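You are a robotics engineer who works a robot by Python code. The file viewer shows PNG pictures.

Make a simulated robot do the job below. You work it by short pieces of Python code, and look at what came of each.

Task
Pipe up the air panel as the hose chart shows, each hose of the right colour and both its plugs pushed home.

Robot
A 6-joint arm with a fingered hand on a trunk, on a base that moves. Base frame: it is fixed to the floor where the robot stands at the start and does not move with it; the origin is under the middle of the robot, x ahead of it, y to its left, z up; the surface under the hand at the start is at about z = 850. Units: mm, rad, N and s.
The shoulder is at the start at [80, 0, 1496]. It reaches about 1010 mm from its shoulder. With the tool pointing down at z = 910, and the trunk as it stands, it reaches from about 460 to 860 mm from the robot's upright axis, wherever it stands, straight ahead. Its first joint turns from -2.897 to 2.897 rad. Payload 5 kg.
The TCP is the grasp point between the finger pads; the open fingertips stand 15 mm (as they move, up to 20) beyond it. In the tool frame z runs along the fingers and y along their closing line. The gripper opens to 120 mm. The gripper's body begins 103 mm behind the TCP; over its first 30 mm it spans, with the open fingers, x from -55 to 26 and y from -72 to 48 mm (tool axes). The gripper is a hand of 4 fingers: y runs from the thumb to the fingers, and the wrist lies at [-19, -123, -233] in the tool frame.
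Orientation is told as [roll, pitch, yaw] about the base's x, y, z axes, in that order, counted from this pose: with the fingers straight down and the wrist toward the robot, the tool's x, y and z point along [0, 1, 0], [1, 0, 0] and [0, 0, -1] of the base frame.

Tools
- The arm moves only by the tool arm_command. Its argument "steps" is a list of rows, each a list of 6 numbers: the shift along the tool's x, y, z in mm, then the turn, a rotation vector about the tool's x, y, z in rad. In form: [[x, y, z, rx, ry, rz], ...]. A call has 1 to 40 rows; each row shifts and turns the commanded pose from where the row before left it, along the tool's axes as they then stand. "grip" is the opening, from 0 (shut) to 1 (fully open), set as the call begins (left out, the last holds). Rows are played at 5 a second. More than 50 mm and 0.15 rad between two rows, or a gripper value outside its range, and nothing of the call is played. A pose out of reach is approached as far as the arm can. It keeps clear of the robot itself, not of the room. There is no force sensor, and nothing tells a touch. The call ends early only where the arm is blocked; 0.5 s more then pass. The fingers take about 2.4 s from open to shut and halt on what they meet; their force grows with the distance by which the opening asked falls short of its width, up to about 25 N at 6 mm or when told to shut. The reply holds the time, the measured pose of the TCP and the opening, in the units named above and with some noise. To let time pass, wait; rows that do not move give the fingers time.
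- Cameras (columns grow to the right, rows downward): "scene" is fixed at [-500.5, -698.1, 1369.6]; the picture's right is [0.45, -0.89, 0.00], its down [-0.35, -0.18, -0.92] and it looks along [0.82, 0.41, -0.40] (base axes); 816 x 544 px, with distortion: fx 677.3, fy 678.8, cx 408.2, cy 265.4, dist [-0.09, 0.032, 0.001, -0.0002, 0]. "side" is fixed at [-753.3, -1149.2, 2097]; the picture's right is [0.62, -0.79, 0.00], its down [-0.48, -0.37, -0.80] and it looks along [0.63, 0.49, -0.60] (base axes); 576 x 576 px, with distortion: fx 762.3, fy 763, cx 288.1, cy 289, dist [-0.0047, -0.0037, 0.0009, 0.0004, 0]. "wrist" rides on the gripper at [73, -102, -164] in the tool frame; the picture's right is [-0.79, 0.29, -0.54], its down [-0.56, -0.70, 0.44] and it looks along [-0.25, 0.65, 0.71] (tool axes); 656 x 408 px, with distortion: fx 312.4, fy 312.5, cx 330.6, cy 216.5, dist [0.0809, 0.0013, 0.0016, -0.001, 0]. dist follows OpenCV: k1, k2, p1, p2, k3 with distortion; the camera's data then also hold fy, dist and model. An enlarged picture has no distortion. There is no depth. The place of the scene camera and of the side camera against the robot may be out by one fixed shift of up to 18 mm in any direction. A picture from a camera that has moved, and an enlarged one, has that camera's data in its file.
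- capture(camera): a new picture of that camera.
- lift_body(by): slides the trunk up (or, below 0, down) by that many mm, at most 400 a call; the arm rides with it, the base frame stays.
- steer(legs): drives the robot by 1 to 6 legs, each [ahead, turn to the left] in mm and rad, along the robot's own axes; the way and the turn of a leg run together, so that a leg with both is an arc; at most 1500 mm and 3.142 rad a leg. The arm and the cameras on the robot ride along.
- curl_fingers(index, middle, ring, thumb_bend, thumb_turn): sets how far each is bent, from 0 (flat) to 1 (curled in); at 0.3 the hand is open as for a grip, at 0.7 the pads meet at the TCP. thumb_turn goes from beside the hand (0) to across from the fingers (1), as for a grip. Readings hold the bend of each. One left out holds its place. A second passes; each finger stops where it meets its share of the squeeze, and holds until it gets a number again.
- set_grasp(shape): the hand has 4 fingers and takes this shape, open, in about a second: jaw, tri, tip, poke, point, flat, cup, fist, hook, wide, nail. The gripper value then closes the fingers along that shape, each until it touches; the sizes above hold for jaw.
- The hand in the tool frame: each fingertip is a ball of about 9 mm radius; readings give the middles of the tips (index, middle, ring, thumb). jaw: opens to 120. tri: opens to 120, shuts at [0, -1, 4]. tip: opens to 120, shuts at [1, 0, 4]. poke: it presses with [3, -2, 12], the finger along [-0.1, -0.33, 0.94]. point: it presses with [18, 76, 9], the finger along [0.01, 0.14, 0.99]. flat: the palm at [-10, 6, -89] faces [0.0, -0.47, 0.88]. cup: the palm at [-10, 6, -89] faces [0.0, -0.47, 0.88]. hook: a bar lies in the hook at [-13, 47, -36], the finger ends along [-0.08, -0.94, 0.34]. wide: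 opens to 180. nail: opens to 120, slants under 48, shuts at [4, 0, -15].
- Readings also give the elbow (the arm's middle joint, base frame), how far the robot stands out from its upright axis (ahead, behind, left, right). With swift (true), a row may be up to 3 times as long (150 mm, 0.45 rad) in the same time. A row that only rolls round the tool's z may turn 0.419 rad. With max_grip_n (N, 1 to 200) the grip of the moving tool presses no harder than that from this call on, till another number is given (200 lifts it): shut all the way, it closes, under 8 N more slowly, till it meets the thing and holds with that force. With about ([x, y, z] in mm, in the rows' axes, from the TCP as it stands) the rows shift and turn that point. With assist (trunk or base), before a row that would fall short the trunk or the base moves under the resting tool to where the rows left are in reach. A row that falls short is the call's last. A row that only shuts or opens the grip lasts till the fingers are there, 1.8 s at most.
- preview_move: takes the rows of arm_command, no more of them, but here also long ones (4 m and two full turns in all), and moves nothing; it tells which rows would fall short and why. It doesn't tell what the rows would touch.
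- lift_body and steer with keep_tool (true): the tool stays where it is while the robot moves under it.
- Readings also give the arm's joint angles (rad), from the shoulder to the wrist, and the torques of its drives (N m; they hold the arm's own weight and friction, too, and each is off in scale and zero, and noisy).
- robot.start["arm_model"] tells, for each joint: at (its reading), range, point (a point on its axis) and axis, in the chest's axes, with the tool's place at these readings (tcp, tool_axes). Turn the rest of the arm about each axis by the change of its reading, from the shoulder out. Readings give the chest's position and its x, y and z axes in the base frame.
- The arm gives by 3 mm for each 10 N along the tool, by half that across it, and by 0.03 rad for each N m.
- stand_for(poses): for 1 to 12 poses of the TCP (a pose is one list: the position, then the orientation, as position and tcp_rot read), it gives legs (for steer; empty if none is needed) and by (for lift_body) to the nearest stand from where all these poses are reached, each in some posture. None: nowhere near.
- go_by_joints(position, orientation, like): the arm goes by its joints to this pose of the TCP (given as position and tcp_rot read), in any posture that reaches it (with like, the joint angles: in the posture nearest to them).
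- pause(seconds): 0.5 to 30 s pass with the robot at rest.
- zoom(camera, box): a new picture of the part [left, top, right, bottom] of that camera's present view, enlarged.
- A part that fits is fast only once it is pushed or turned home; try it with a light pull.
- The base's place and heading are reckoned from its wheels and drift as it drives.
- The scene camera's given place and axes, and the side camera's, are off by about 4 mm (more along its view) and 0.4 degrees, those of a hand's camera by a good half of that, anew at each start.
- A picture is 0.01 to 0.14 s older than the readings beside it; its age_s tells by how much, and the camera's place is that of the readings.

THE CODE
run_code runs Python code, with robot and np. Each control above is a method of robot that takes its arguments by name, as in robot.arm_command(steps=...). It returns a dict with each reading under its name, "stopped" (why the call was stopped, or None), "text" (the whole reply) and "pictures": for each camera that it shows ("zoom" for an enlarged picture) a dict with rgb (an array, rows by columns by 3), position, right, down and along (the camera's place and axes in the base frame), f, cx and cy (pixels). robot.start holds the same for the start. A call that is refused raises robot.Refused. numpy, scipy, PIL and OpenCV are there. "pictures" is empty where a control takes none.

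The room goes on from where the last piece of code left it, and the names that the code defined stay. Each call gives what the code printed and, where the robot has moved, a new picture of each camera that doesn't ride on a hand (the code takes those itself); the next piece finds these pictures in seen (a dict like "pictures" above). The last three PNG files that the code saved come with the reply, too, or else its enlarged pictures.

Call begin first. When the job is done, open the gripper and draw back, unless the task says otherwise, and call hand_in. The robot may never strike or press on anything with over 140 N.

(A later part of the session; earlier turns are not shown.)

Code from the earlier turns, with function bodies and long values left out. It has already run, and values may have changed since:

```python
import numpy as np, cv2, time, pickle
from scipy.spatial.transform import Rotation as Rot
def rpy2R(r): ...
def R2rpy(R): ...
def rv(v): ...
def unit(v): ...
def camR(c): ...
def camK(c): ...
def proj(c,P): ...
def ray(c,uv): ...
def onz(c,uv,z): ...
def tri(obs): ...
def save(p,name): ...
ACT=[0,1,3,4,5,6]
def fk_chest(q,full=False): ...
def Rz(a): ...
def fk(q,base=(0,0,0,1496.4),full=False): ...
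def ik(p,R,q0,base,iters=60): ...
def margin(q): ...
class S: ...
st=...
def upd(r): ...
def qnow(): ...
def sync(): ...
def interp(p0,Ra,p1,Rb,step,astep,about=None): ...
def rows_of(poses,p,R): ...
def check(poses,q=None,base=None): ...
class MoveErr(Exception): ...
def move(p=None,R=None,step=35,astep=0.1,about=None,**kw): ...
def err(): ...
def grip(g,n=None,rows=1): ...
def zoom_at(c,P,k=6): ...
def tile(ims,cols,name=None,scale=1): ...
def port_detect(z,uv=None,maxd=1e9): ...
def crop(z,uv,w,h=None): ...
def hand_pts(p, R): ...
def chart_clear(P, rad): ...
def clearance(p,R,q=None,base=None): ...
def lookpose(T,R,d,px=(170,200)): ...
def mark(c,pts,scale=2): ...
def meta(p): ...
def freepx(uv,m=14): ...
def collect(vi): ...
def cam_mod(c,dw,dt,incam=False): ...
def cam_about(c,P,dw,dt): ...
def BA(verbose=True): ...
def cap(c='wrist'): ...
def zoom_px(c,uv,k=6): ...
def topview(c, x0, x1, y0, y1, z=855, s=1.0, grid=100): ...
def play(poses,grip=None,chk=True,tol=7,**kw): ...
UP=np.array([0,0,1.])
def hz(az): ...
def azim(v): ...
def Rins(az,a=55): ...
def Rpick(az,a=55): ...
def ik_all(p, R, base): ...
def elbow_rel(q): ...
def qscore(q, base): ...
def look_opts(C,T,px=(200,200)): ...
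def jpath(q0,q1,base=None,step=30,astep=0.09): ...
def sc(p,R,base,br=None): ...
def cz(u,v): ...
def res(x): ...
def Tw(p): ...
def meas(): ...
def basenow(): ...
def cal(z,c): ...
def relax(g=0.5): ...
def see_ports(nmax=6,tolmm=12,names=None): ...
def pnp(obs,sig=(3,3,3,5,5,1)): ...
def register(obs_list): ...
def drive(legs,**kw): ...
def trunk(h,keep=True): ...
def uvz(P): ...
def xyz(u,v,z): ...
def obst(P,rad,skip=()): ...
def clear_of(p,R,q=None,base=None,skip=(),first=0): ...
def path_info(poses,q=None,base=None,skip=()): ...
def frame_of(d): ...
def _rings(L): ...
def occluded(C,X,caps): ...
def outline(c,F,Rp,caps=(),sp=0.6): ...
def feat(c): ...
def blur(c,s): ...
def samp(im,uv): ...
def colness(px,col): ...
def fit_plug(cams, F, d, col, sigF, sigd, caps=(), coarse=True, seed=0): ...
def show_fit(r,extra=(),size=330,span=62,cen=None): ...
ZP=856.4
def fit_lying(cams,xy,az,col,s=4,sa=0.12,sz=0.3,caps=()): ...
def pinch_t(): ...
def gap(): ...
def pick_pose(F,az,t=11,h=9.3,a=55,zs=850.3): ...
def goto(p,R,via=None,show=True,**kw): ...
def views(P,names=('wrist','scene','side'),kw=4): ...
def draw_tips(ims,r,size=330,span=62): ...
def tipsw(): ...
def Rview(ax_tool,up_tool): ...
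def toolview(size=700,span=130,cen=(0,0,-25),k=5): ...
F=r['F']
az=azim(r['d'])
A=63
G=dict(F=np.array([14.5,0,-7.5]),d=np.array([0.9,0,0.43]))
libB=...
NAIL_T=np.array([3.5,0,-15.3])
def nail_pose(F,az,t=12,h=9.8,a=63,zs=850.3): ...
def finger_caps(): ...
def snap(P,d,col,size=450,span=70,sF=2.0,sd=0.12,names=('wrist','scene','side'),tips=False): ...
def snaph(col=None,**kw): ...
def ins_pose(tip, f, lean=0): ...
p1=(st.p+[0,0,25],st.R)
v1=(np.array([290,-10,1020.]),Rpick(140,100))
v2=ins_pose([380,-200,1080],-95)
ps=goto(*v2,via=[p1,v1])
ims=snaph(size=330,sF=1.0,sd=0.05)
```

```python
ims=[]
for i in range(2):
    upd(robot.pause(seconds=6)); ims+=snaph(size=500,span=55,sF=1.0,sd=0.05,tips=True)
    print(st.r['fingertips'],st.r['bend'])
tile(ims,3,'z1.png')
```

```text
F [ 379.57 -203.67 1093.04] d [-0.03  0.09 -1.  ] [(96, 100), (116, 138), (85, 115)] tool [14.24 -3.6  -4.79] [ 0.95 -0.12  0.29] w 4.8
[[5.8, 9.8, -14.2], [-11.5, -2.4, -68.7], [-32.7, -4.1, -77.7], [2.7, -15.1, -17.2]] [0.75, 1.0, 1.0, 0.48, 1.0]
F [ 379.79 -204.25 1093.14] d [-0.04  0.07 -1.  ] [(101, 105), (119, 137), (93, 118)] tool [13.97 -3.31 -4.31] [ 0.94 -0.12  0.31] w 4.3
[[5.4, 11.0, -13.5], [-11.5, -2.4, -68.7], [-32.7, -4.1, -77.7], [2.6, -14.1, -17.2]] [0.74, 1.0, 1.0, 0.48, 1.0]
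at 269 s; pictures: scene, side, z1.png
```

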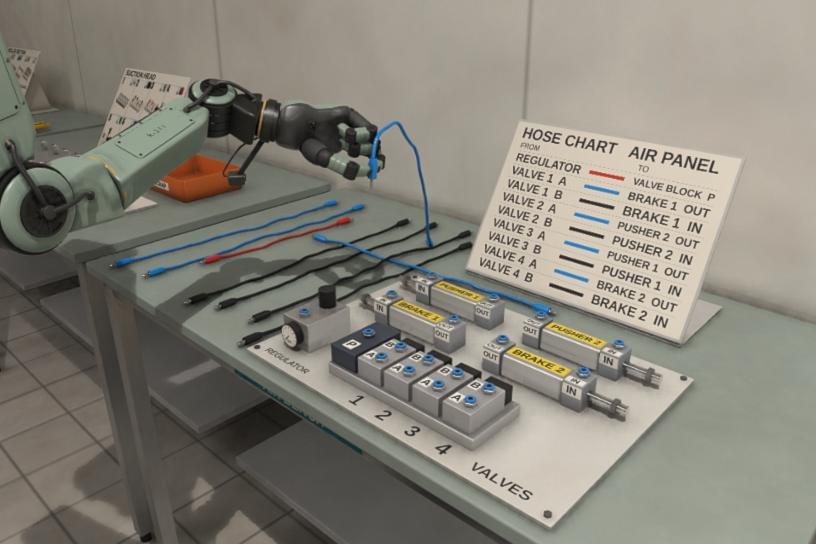

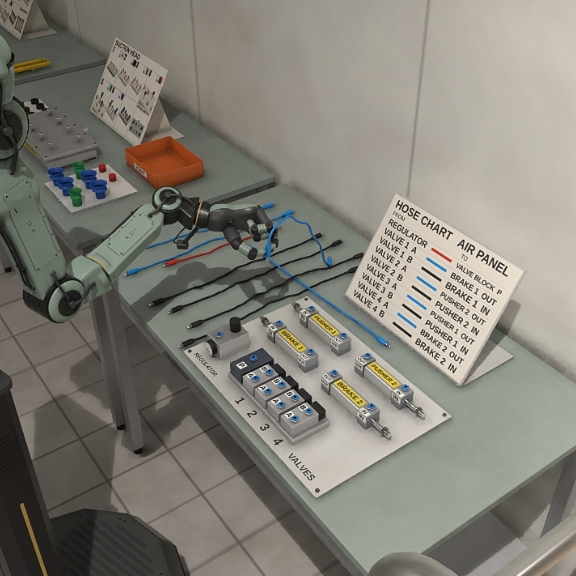

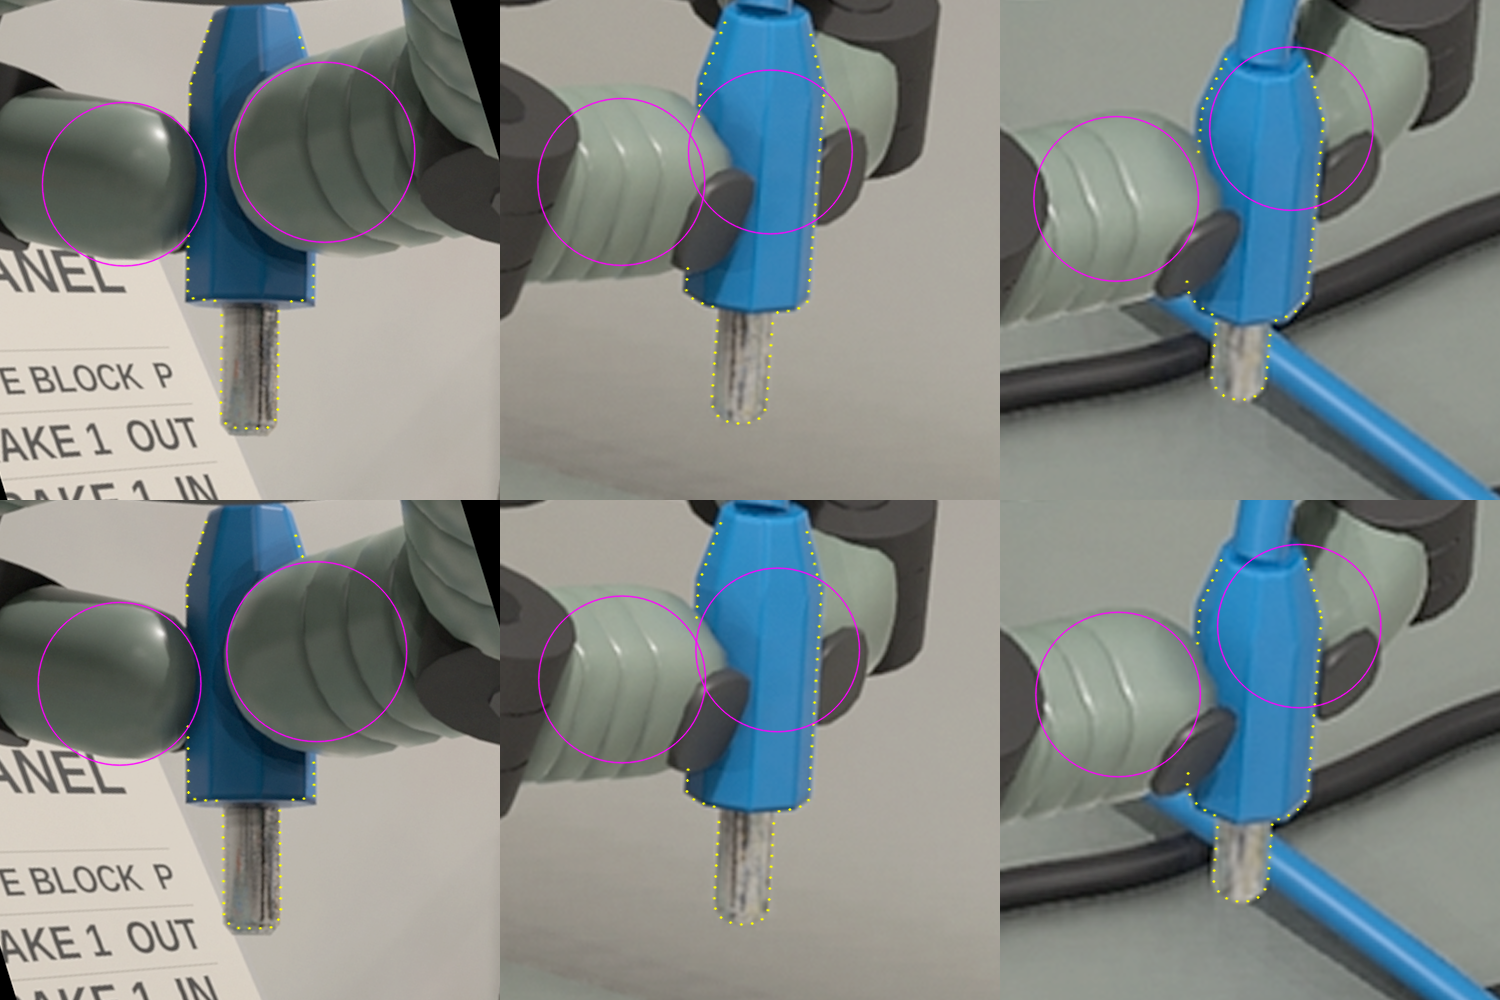

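```python
grip(0,n=8,rows=1)
def lay_pose(xy,az,h=0):
    d=unit(G['d']); R=Rot.align_vectors([hz(az),-UP],[d,unit(np.array([0,0,1.])-d[2]*d)],weights=[1e3,1])[0].as_matrix()
    return np.array([xy[0],xy[1],ZP+h])-R@G['F'],R
tg=lay_pose([375,165],130,40)
ps=goto(*tg,via=[(np.array([390,20,1040.]),Rpick(130,110))]); print(path_info(ps)); play(ps); sync()
move(*lay_pose([375,165],130,2),step=10); print(st.r['gripper_width'],err())
grip(0.22,n=200,rows=4); move(st.p+[0,0,45],step=15)
F=np.array([375,165,ZP]); cams=views(F); r=fit_lying(cams,F,130,'blue',s=5,sa=0.25,caps=finger_caps()); print(r['F'],azim(r['d']),r['q']); F=r['F']; az=azim(r['d'])
tile(show_fit(r,span=90),3,'z1.png')
```

```text
{'ok': True, 'n': 23, 'q': array([-0.04,  0.21,  0.  ,  1.31,  0.58, -1.15, -0.56]), 'margin': 0.58, 'jump': 0.1, 'clear': (43.3, 'table', 0, 22), 'sing': 1.13, 'score': 0.55}
4.8 [ 0.93 -0.05 -0.44  1.78  1.43  0.49]
[378.16 168.58 856.64] 108.09528231380901 [(83, 97), (141, 164), (143, 155)]
at 279 s; pictures: scene, side, z1.png
```

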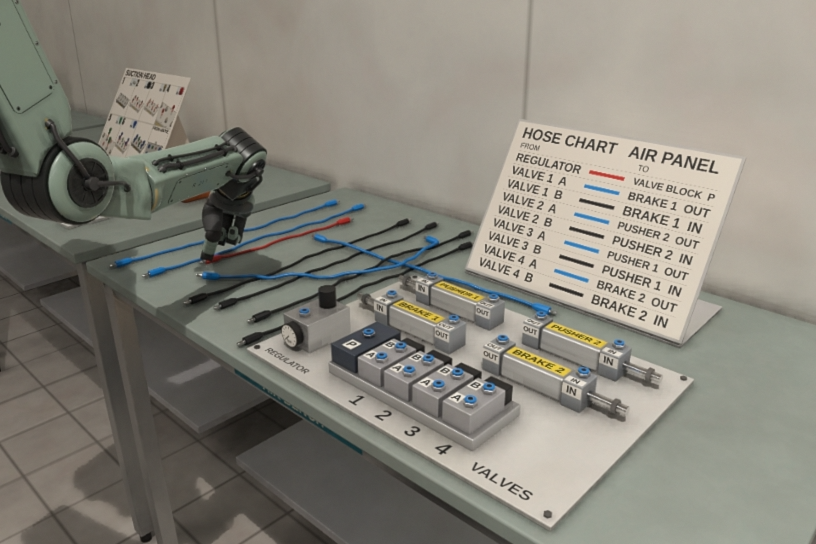

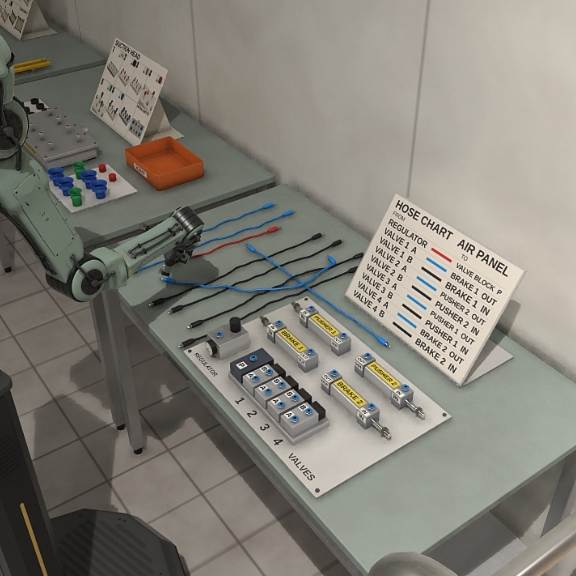

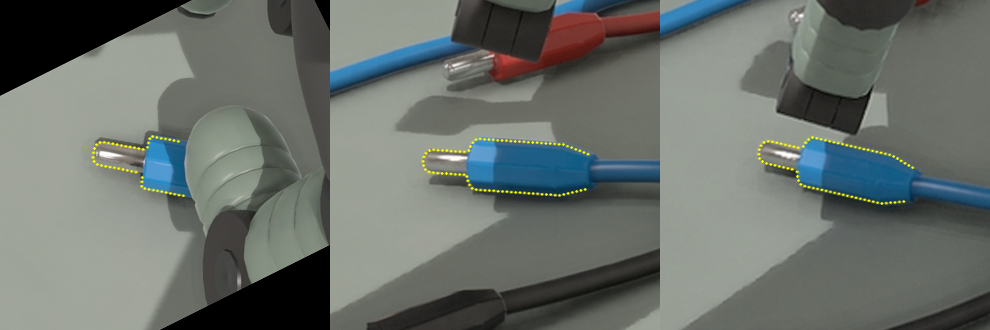

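```python
libC = r'''
def tau(): return np.array(st.r['joint torques'])[ACT]
TW=1/np.array([0.35,0.35,0.3,0.12,0.07,0.04])
def force(t0,pt=NAIL_T):
    p,R,pts,axs=fk(qnow(),basenow(),True); J=np.cross(axs,p+R@pt-pts)/1000
    A=np.r_[-J*TW[:,None],np.diag([0.15,0.15,0.03])]; return np.linalg.lstsq(A,np.r_[(tau()-t0)*TW,0,0,0],rcond=None)[0]
def hand_off():
    # plug axis against the line between the ball centres: along the plug, and outward
    d=unit(G['d']); e=G['F']-np.array([3.7,G['F'][1],-15.7]); n=unit(np.array([-d[2],0,d[0]]))
    return dict(t=round(float(e@d),1),out=round(float(e@n),1),a=round(float(np.degrees(np.arctan2(d[0],d[2]))),1),yaw=round(float(np.degrees(np.arcsin(d[1]))),1))
'''
open('libC.py','w').write(libC); exec(libC)
grip(0.17,rows=3)
move(*nail_pose(F,az,t=12,h=30,a=90),step=10); sync(); move(*nail_pose(F,az,t=12,h=20,a=90),step=10); relax(); print(err())
move(*nail_pose(F,az,t=12,h=13,a=90),step=4); t0=tau()
for h in (11,10,9,8,7,6):
    move(*nail_pose(F,az,t=12,h=h,a=90),step=4); f=force(t0); print(h,err(),f)
    if f[2]>3.5: break
grip(0.0,n=5,rows=10); print(err(),force(t0))
G=dict(F=np.array([15.5,-1,-12.5]),d=np.array([1,0,0.]),col='blue')
ims=snaph(size=450,span=60,sF=1.0,sd=0.05,tips=True); print(hand_off()); tile(ims,3,'z1.png')
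```

```text
[ 0.52 -0.01 -0.15 -2.23 -2.2  -2.97]
11 [ 0.14 -0.42 -0.3  -5.71 -1.85 -4.23] [-0.18 -0.27  0.14]
10 [-0.16 -1.02 -0.9  -5.09 -3.75 -4.24] [-0.01 -0.16 -0.16]
9 [ 0.14 -0.92 -0.3  -5.09 -3.75 -4.24] [-0.79 -0.57  2.45]
8 [ 1.04 -1.11  1.2  -2.57 -5.04 -4.24] [-1.52 -0.49  4.05]
[ 0.94 -1.21  0.7  -5.09 -3.75 -4.24] [-0.64 -0.33  1.9 ]
F [375.73 165.77 857.6 ] d [-0.35  0.94  0.01] [(105, 119), (57, 59), (61, 65)] tool [ 14.94  -3.74 -14.  ] [ 1.   -0.05 -0.01] w 9.5
{'t': 11.2, 'out': 1.9, 'a': 90.8, 'yaw': -2.7}
at 288 s; pictures: scene, side, z1.png
```

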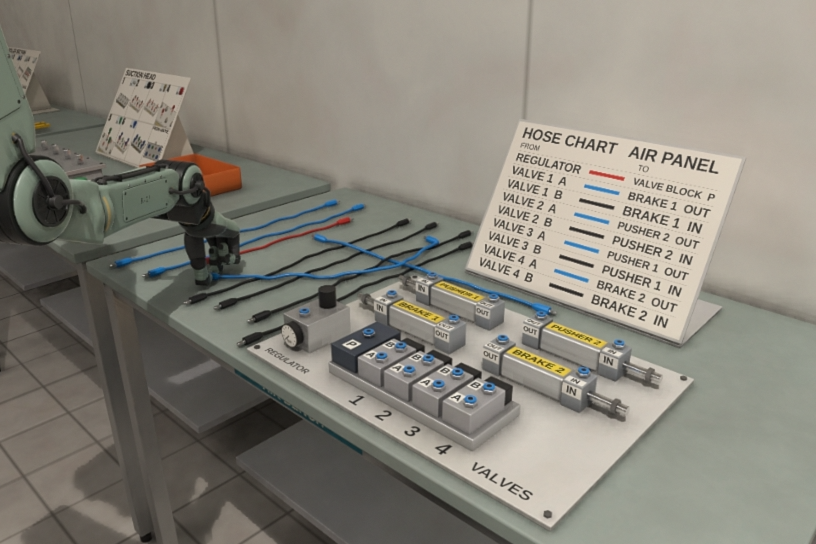

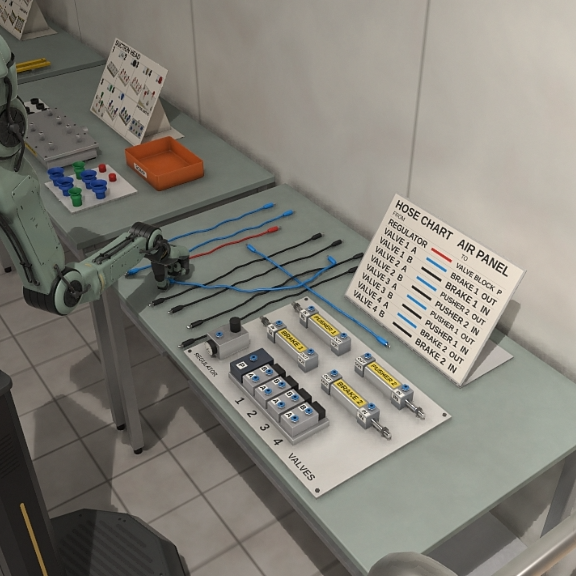

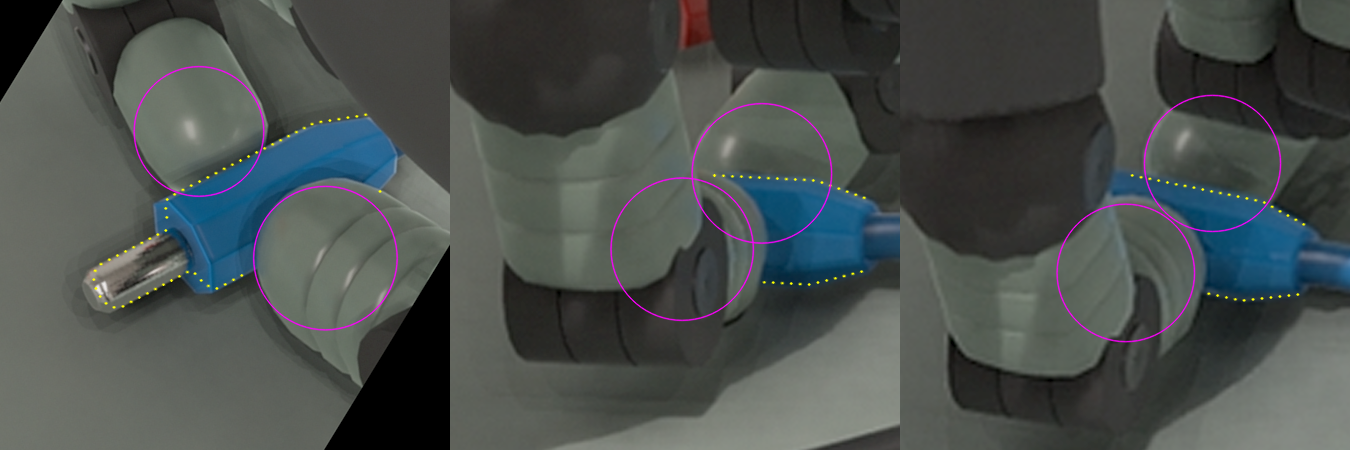

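```python
for a_,h in [(80,8.7),(70,9.1),(64,9.2),(60,9.2),(57,9.2)]:
    move(*nail_pose(F,az,t=12,h=h,a=a_),astep=0.05,about=NAIL_T); print(a_,err(),st.r['joint torques'],st.r['gripper_width'])
G['d']=unit([0.87,-0.03,0.49]); G['F']=np.array([3.7,-3,-15.7])+11.5*G['d']+2*np.array([-0.49,0,0.87])
ims=snaph(size=450,span=70,sF=1.0,sd=0.07,tips=True); print(hand_off())
move(st.p+[0,0,20],step=7); print(st.r['joint torques'])
ims+=snaph(size=450,span=70,sF=1.0,sd=0.07,tips=True); print(hand_off()); tile(ims,3,'z1.png')
```

```text
80 [ 2.07 -0.09  1.38 -2.42 -3.95  0.76] [-0.22, 9.85, -0.49, 12.5, 0.41, 0.95, 0.11] 9.4
70 [ 0.11 -0.5   0.57 -2.61 -1.9  -2.24] [0.07, 10.78, -0.32, 12.44, 0.95, 0.75, 0.06] 6.1
64 [-0.09  0.16 -0.11 -1.71 -3.72  0.76] [0.15, 10.68, -0.56, 12.22, 1.04, 0.41, 0.06] 4.6
60 [ 0.94  0.56  0.8  -5.03 -5.85  0.75] [0.6, 10.57, -0.43, 11.99, 0.97, 0.27, 0.06] 4.6
57 [ 0.28  0.42  1.04  1.61 -1.58  0.77] [0.26, 10.7, -0.4, 11.35, 1.18, 0.2, 0.05] 4.6
F [376.65 167.02 860.15] d [-0.26  0.96  0.11] [(100, 114), (31, 44), (10, 23)] tool [12.26 -2.28 -9.15] [0.89 0.05 0.45] w 4.6
{'t': 10.6, 'out': 2.0, 'a': 63.1, 'yaw': 3.1}
[0.56, 11.09, -0.57, 11.8, 1.32, 0.27, 0.04]
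F [374.9  165.85 881.34] d [-0.31  0.93  0.19] [(105, 118), (46, 52), (5, 29)] tool [ 14.36  -2.84 -11.13] [ 0.93 -0.    0.38] w 5.1
{'t': 11.6, 'out': 0.2, 'a': 68.0, 'yaw': -0.1}
at 298 s; pictures: scene, side, z1.png
```

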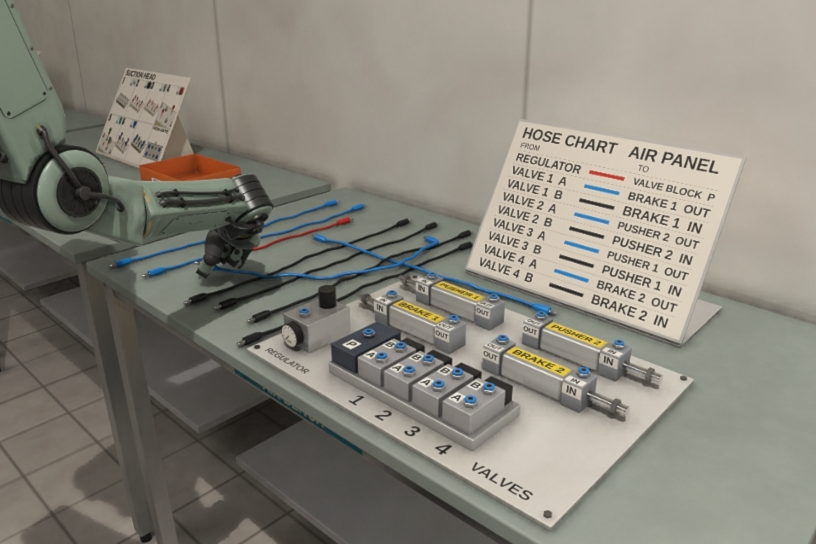

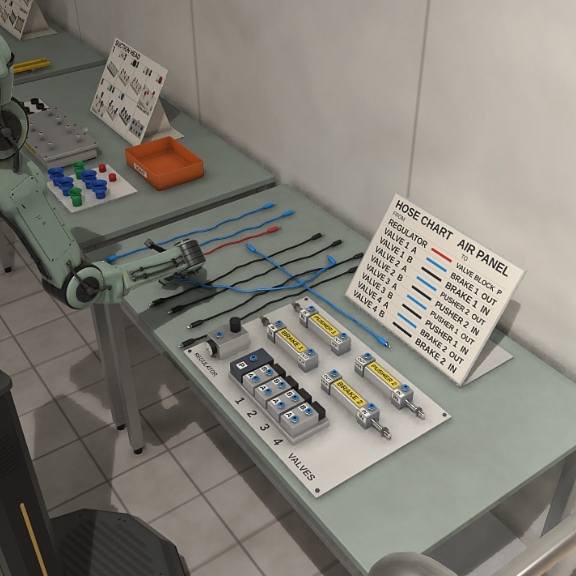

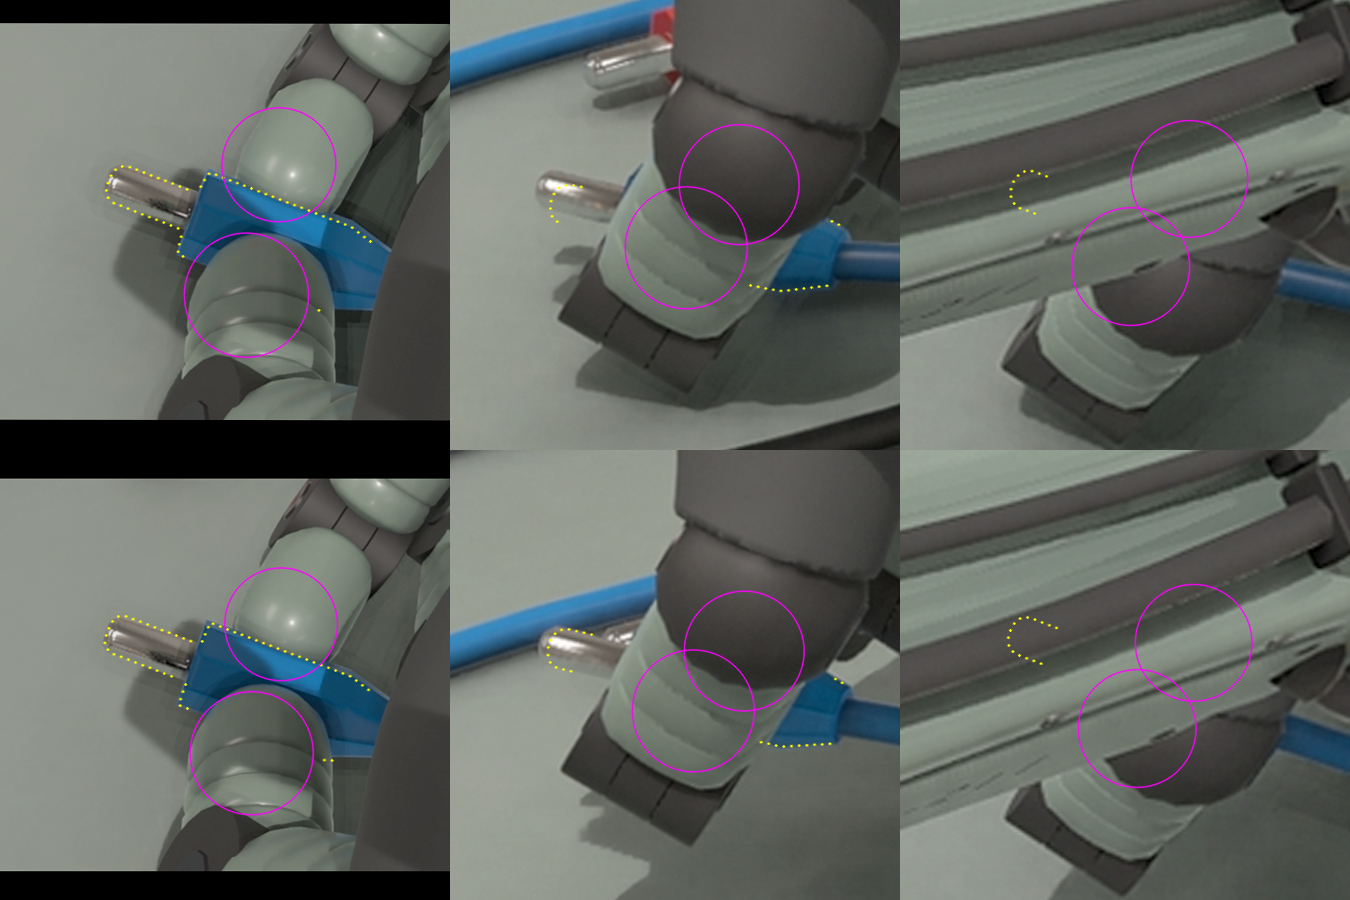

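```python
print(st.r['fingertips'],st.r['bend'])
v2=ins_pose([420,-120,1010],-110)
ps=goto(*v2,via=[(np.array([390,100,1000.]),Rpick(100,100))]); print(path_info(ps)); play(ps); sync()
ims=snaph(size=500,span=55,sF=1.5,sd=0.07,tips=True); print(hand_off(),st.r['fingertips'])
upd(robot.pause(seconds=8)); ims+=snaph(size=500,span=55,sF=1.0,sd=0.05,tips=True); print(hand_off(),st.r['fingertips']); tile(ims,3,'z1.png')
```

```text
[[4.8, 9.5, -15.1], [-11.9, -3.0, -66.3], [-32.2, -5.8, -76.4], [3.0, -14.0, -16.8]] [0.75, 0.99, 1.0, 0.48, 1.0]
{'ok': True, 'n': 24, 'q': array([-0.21,  0.32,  0.  ,  1.24, -1.27, -1.45,  0.22]), 'margin': 0.56, 'jump': 0.11, 'clear': (26.3, 'table', 0, 0), 'sing': 1.01, 'score': 0.53}
F [ 422.3  -116.27 1023.85] d [ 0.23  0.11 -0.97] [(89, 120), (35, 102), (34, 73)] tool [ 14.86  -0.64 -15.41] [0.96 0.18 0.2 ] w 5.1
{'t': 10.8, 'out': -2.0, 'a': 78.3, 'yaw': 10.2} [[4.8, 9.5, -15.1], [-11.9, -3.0, -66.3], [-32.2, -5.8, -76.4], [3.0, -14.0, -16.8]]
F [ 422.71 -116.06 1023.49] d [ 0.22  0.15 -0.96] [(95, 123), (34, 102), (34, 72)] tool [ 15.8   -0.36 -15.72] [0.97 0.16 0.16] w 5.1
{'t': 11.8, 'out': -2.0, 'a': 80.7, 'yaw': 8.9} [[4.8, 9.5, -15.1], [-11.9, -3.0, -66.3], [-32.2, -5.8, -76.4], [3.0, -14.0, -16.8]]
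at 311 s; pictures: scene, side, z1.png
```

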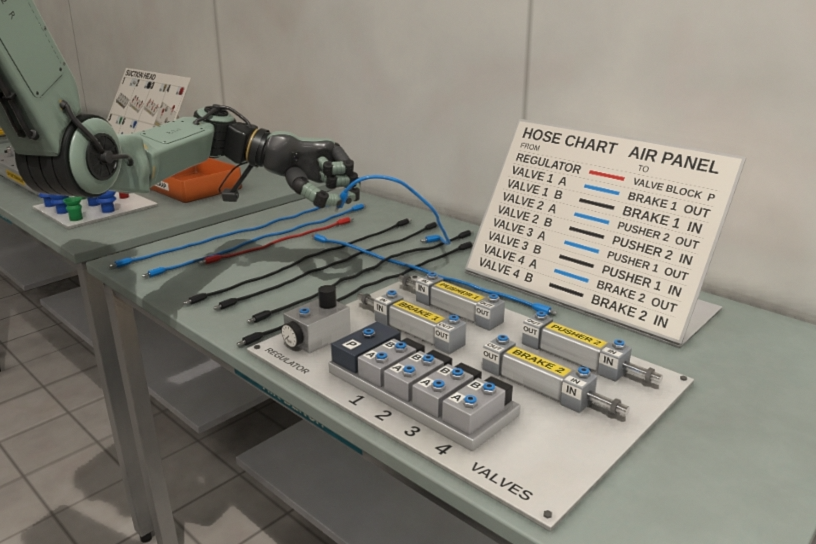

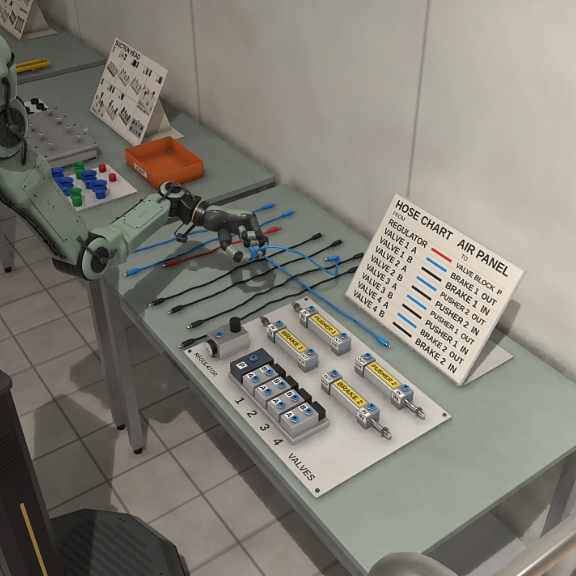

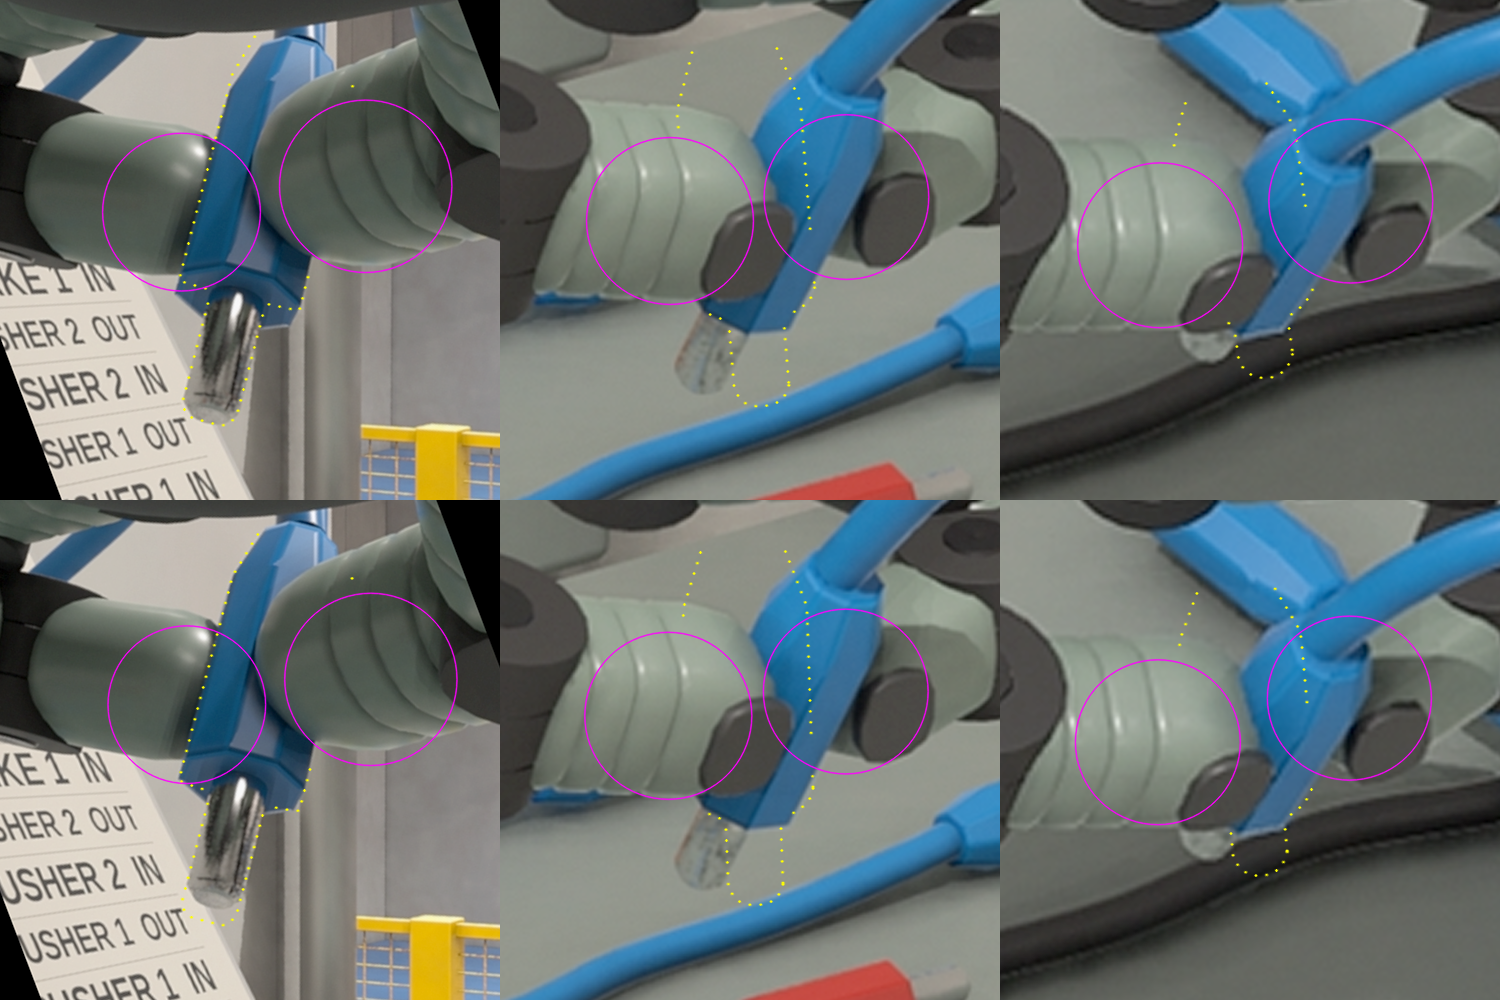

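```python
def snapw(sd=0.25,sF=1.5,size=400,span=70,names=('wrist','scene','side'),col=None,n=4):
    # in-hand fit with several starting angles about the pinch line
    p,R=meas(); C=np.array([3.7,-2,-14.5]); cams=views(p+R@(C+[6,0,0]),names); caps=finger_caps(); best=None; t=hand_off()['t']
    for k,a_ in enumerate(np.linspace(50,105,n)):
        d=np.array([np.sin(np.radians(a_)),0,np.cos(np.radians(a_))]); Rp=R@np.c_[np.cross([0,1,0],d),[0,1,0],d]
        r=fit_plug(cams,p+R@(C+t*d),R@d,col or G['col'],Rp*[2,1.2,1.5],Rp[:,:2]*[0.1,0.14],caps,seed=k); s=sum(a-0.5*(b-a) for a,b in r['q'])
        if best is None or s>best[0]: best=(s,r)
    r=best[1]; G['F']=R.T@(r['F']-p); G['d']=R.T@r['d']; G['r']=r
    print(hand_off(),r['q'],'y',round(G['F'][1],1),'w',st.r['gripper_width'],'t',st.r['time']); return show_fit(r,size=size,span=span)
ims=snapw()[:2]
grip(0,n=200,rows=6); ims+=snapw()[:2]; print(st.r['bend'],st.r['fingertips'])
G0=dict(F=np.array([14.,-2,-9]),d=unit([0.88,0,0.47])); Gs=G; G=G0; v2=ins_pose([360,-260,1030],-135); G=Gs
ps=interp(st.p,st.R,*v2,25,0.08); print(path_info(ps)); play(ps); sync()
ims+=snapw()[:2]; upd(robot.pause(seconds=5)); ims+=snapw()[:2]; tile(ims,4,'z1.png')
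save(zoom_at('scene',st.p+[50,60,-40],2),'z2.png')
```

```text
{'t': 11.2, 'out': 1.1, 'a': 99.7, 'yaw': -5.2} [(97, 110), (90, 104), (46, 72)] y -0.9 w 5.1 t 311.3
{'t': 11.0, 'out': 0.5, 'a': 97.0, 'yaw': -8.5} [(89, 109), (88, 103), (52, 73)] y -1.0 w 3.2 t 312.6
[0.75, 1.0, 1.0, 0.49, 1.0] [[5.4, 8.2, -15.4], [-10.9, -1.7, -68.9], [-32.3, -6.9, -77.2], [1.9, -11.8, -18.3]]
{'ok': True, 'n': 7, 'q': array([ 0.09,  0.37,  0.  ,  1.28, -1.19, -1.59,  0.24]), 'margin': 0.41, 'jump': 0.05, 'clear': (108.7, 'box4', 3, 2), 'sing': 1.47, 'score': 0.38}
{'t': 14.2, 'out': 0.6, 'a': 94.0, 'yaw': -6.8} [(103, 115), (82, 86), (48, 56)] y -4.6 w 3.0 t 315.1
{'t': 13.6, 'out': 2.1, 'a': 92.4, 'yaw': -1.4} [(101, 112), (76, 87), (54, 61)] y -0.9 w 2.7 t 320.3
at 320 s; pictures: scene, side, z1.png, z2.png
```

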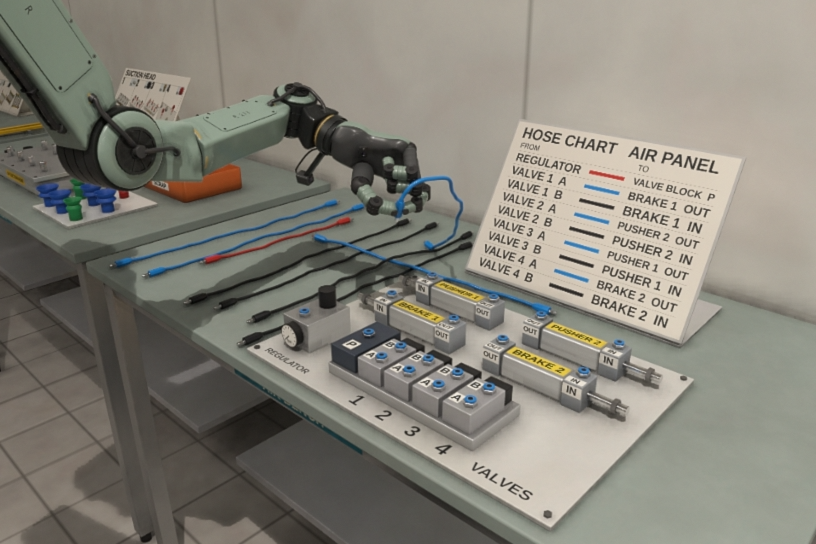

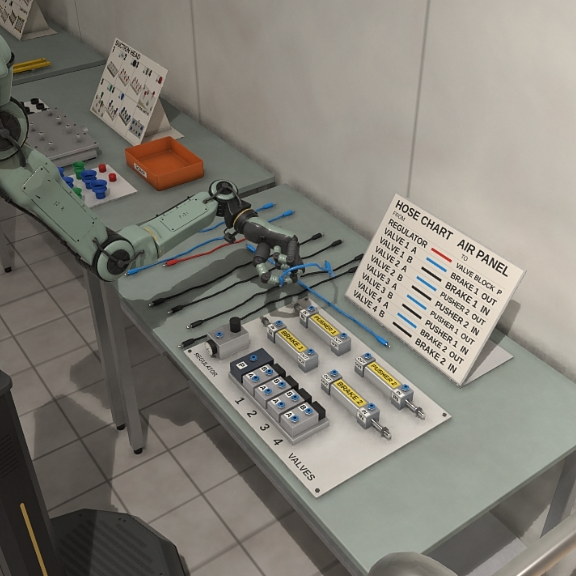

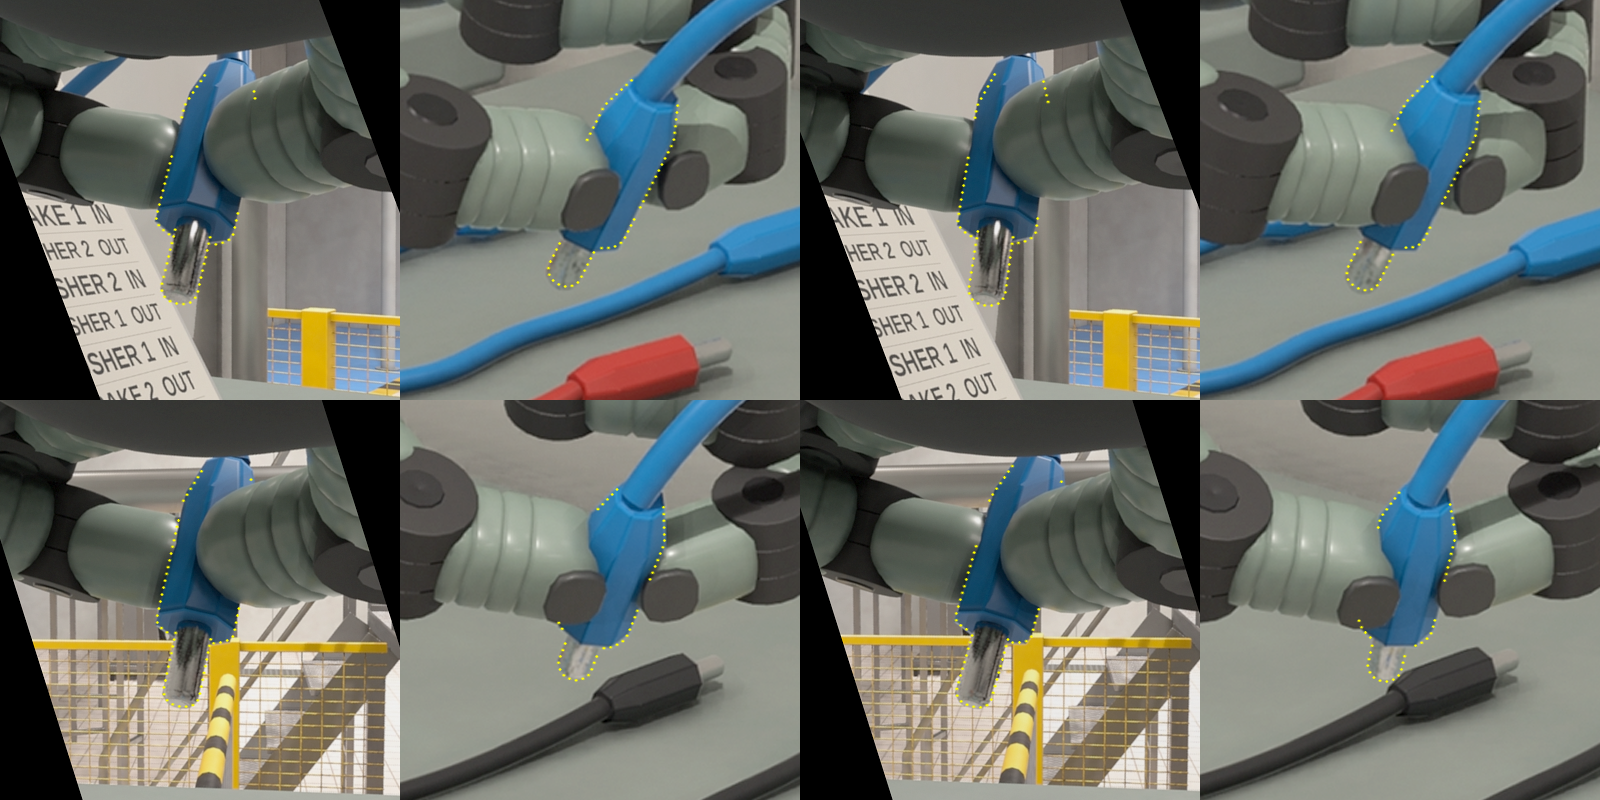

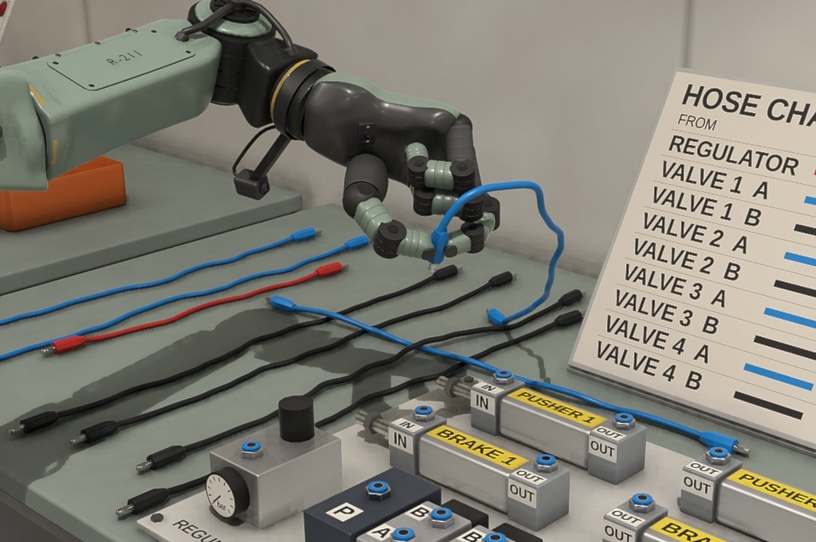

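```python
Gs=G; G=G0; v2=ins_pose([430,0,920],-110); G=Gs
ps=interp(st.p,st.R,*v2,25,0.08); print(path_info(ps)); 
ps=goto(*v2,via=[(v2[0]+[0,-30,90],v2[1])]); print(path_info(ps)); play(ps); sync()
ims=snapw()[:2]
grip(8/120,rows=5); print(st.r['bend'],st.r['fingertips']); ims+=snapw()[:2]
upd(robot.pause(seconds=5)); ims+=snapw()[:2]; upd(robot.pause(seconds=10)); ims+=snapw()[:2]; tile(ims,4,'z1.png')
```

```text
{'ok': True, 'n': 12, 'q': array([-0.4 ,  0.52,  0.  ,  0.69, -1.19, -1.48,  0.66]), 'margin': 0.41, 'jump': 0.1, 'clear': (85.0, 'box4', 3, 4), 'sing': 1.48, 'score': 0.24}
{'ok': True, 'n': 13, 'q': array([-0.4 ,  0.52,  0.  ,  0.69, -1.19, -1.48,  0.66]), 'margin': 0.41, 'jump': 0.15, 'clear': (86.2, 'table', 0, 12), 'sing': 1.48, 'score': 0.24}
{'t': 13.9, 'out': 1.8, 'a': 96.9, 'yaw': 0.8} [(98, 111), (76, 84), (49, 56)] y 0.1 w 2.7 t 323.3
[0.75, 1.0, 1.0, 0.48, 1.0] [[5.2, 11.3, -14.6], [-10.9, -1.7, -68.9], [-32.3, -6.9, -77.2], [6.0, -15.8, -15.9]]
{'t': 11.1, 'out': -0.9, 'a': 55.4, 'yaw': 24.0} [(67, 125), (18, 112), (69, 97)] y 6.1 w 7.6 t 325.0
{'t': 9.6, 'out': 2.3, 'a': 22.7, 'yaw': 2.8} [(37, 89), (66, 138), (123, 161)] y 2.4 w 7.2 t 330.0
{'t': 11.0, 'out': 5.3, 'a': 21.0, 'yaw': 2.6} [(45, 78), (81, 148), (109, 150)] y 1.1 w 7.2 t 340.0
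at 340 s; pictures: scene, side, z1.png
```

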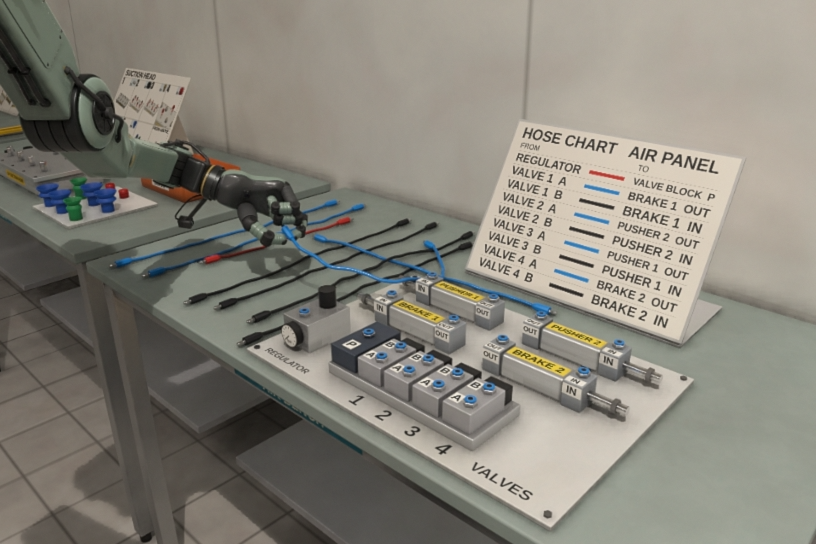

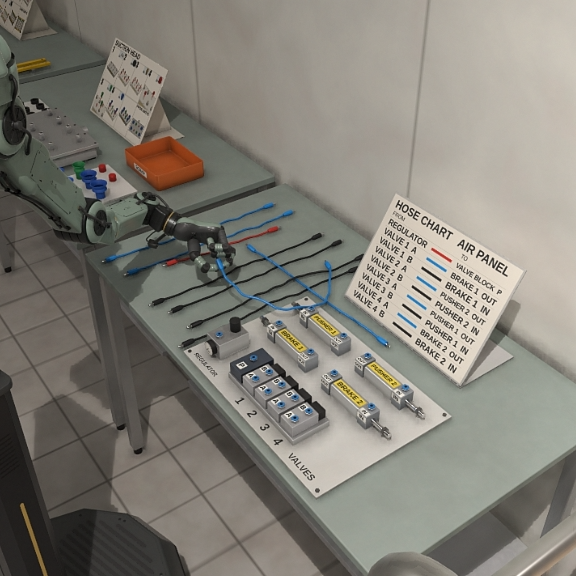

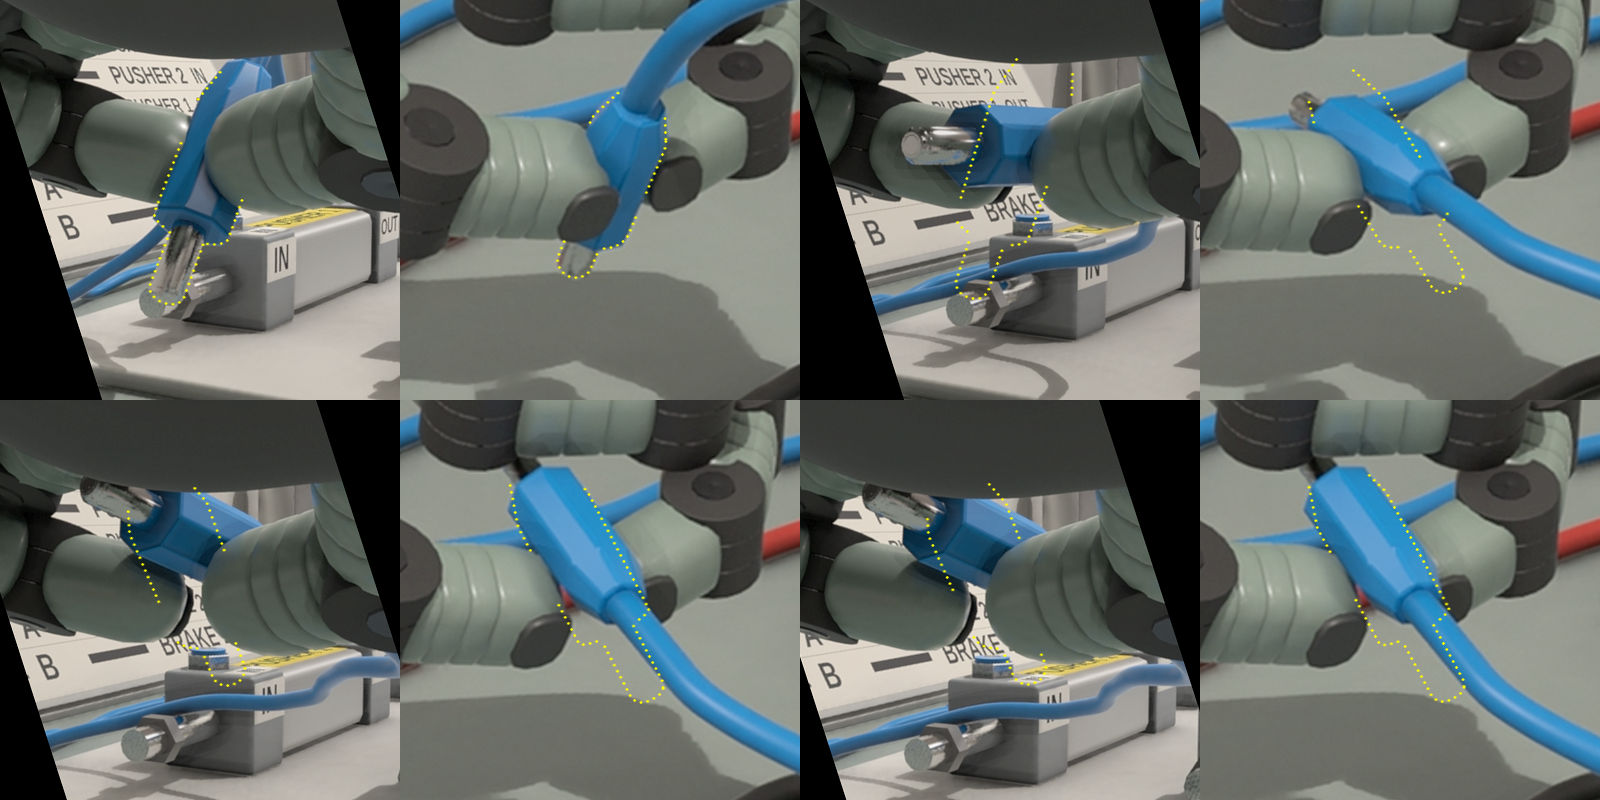

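```python
p,R=nail_pose([395,150],105,t=0,h=32,a=95)
ps=goto(p,R,via=[(np.array([410,90,945.]),Rpick(85,125))]); print(path_info(ps)); play(ps); sync()
grip(0.4,rows=8); move(st.p+[0,0,50]+30*hz(105),step=12)
w=cap(); save(w,'z1.png'); save(zoom_at('side',[520,0,860],2.8),'z2.png')
```

```text
{'ok': True, 'n': 15, 'q': array([-0.28,  0.09,  0.  ,  1.44, -0.1 , -0.89,  0.02]), 'margin': 0.55, 'jump': 0.12, 'clear': (22.5, 'table', 0, 14), 'sing': 0.89, 'score': 0.39}
at 347 s; pictures: scene, side, z1.png, z2.png
```

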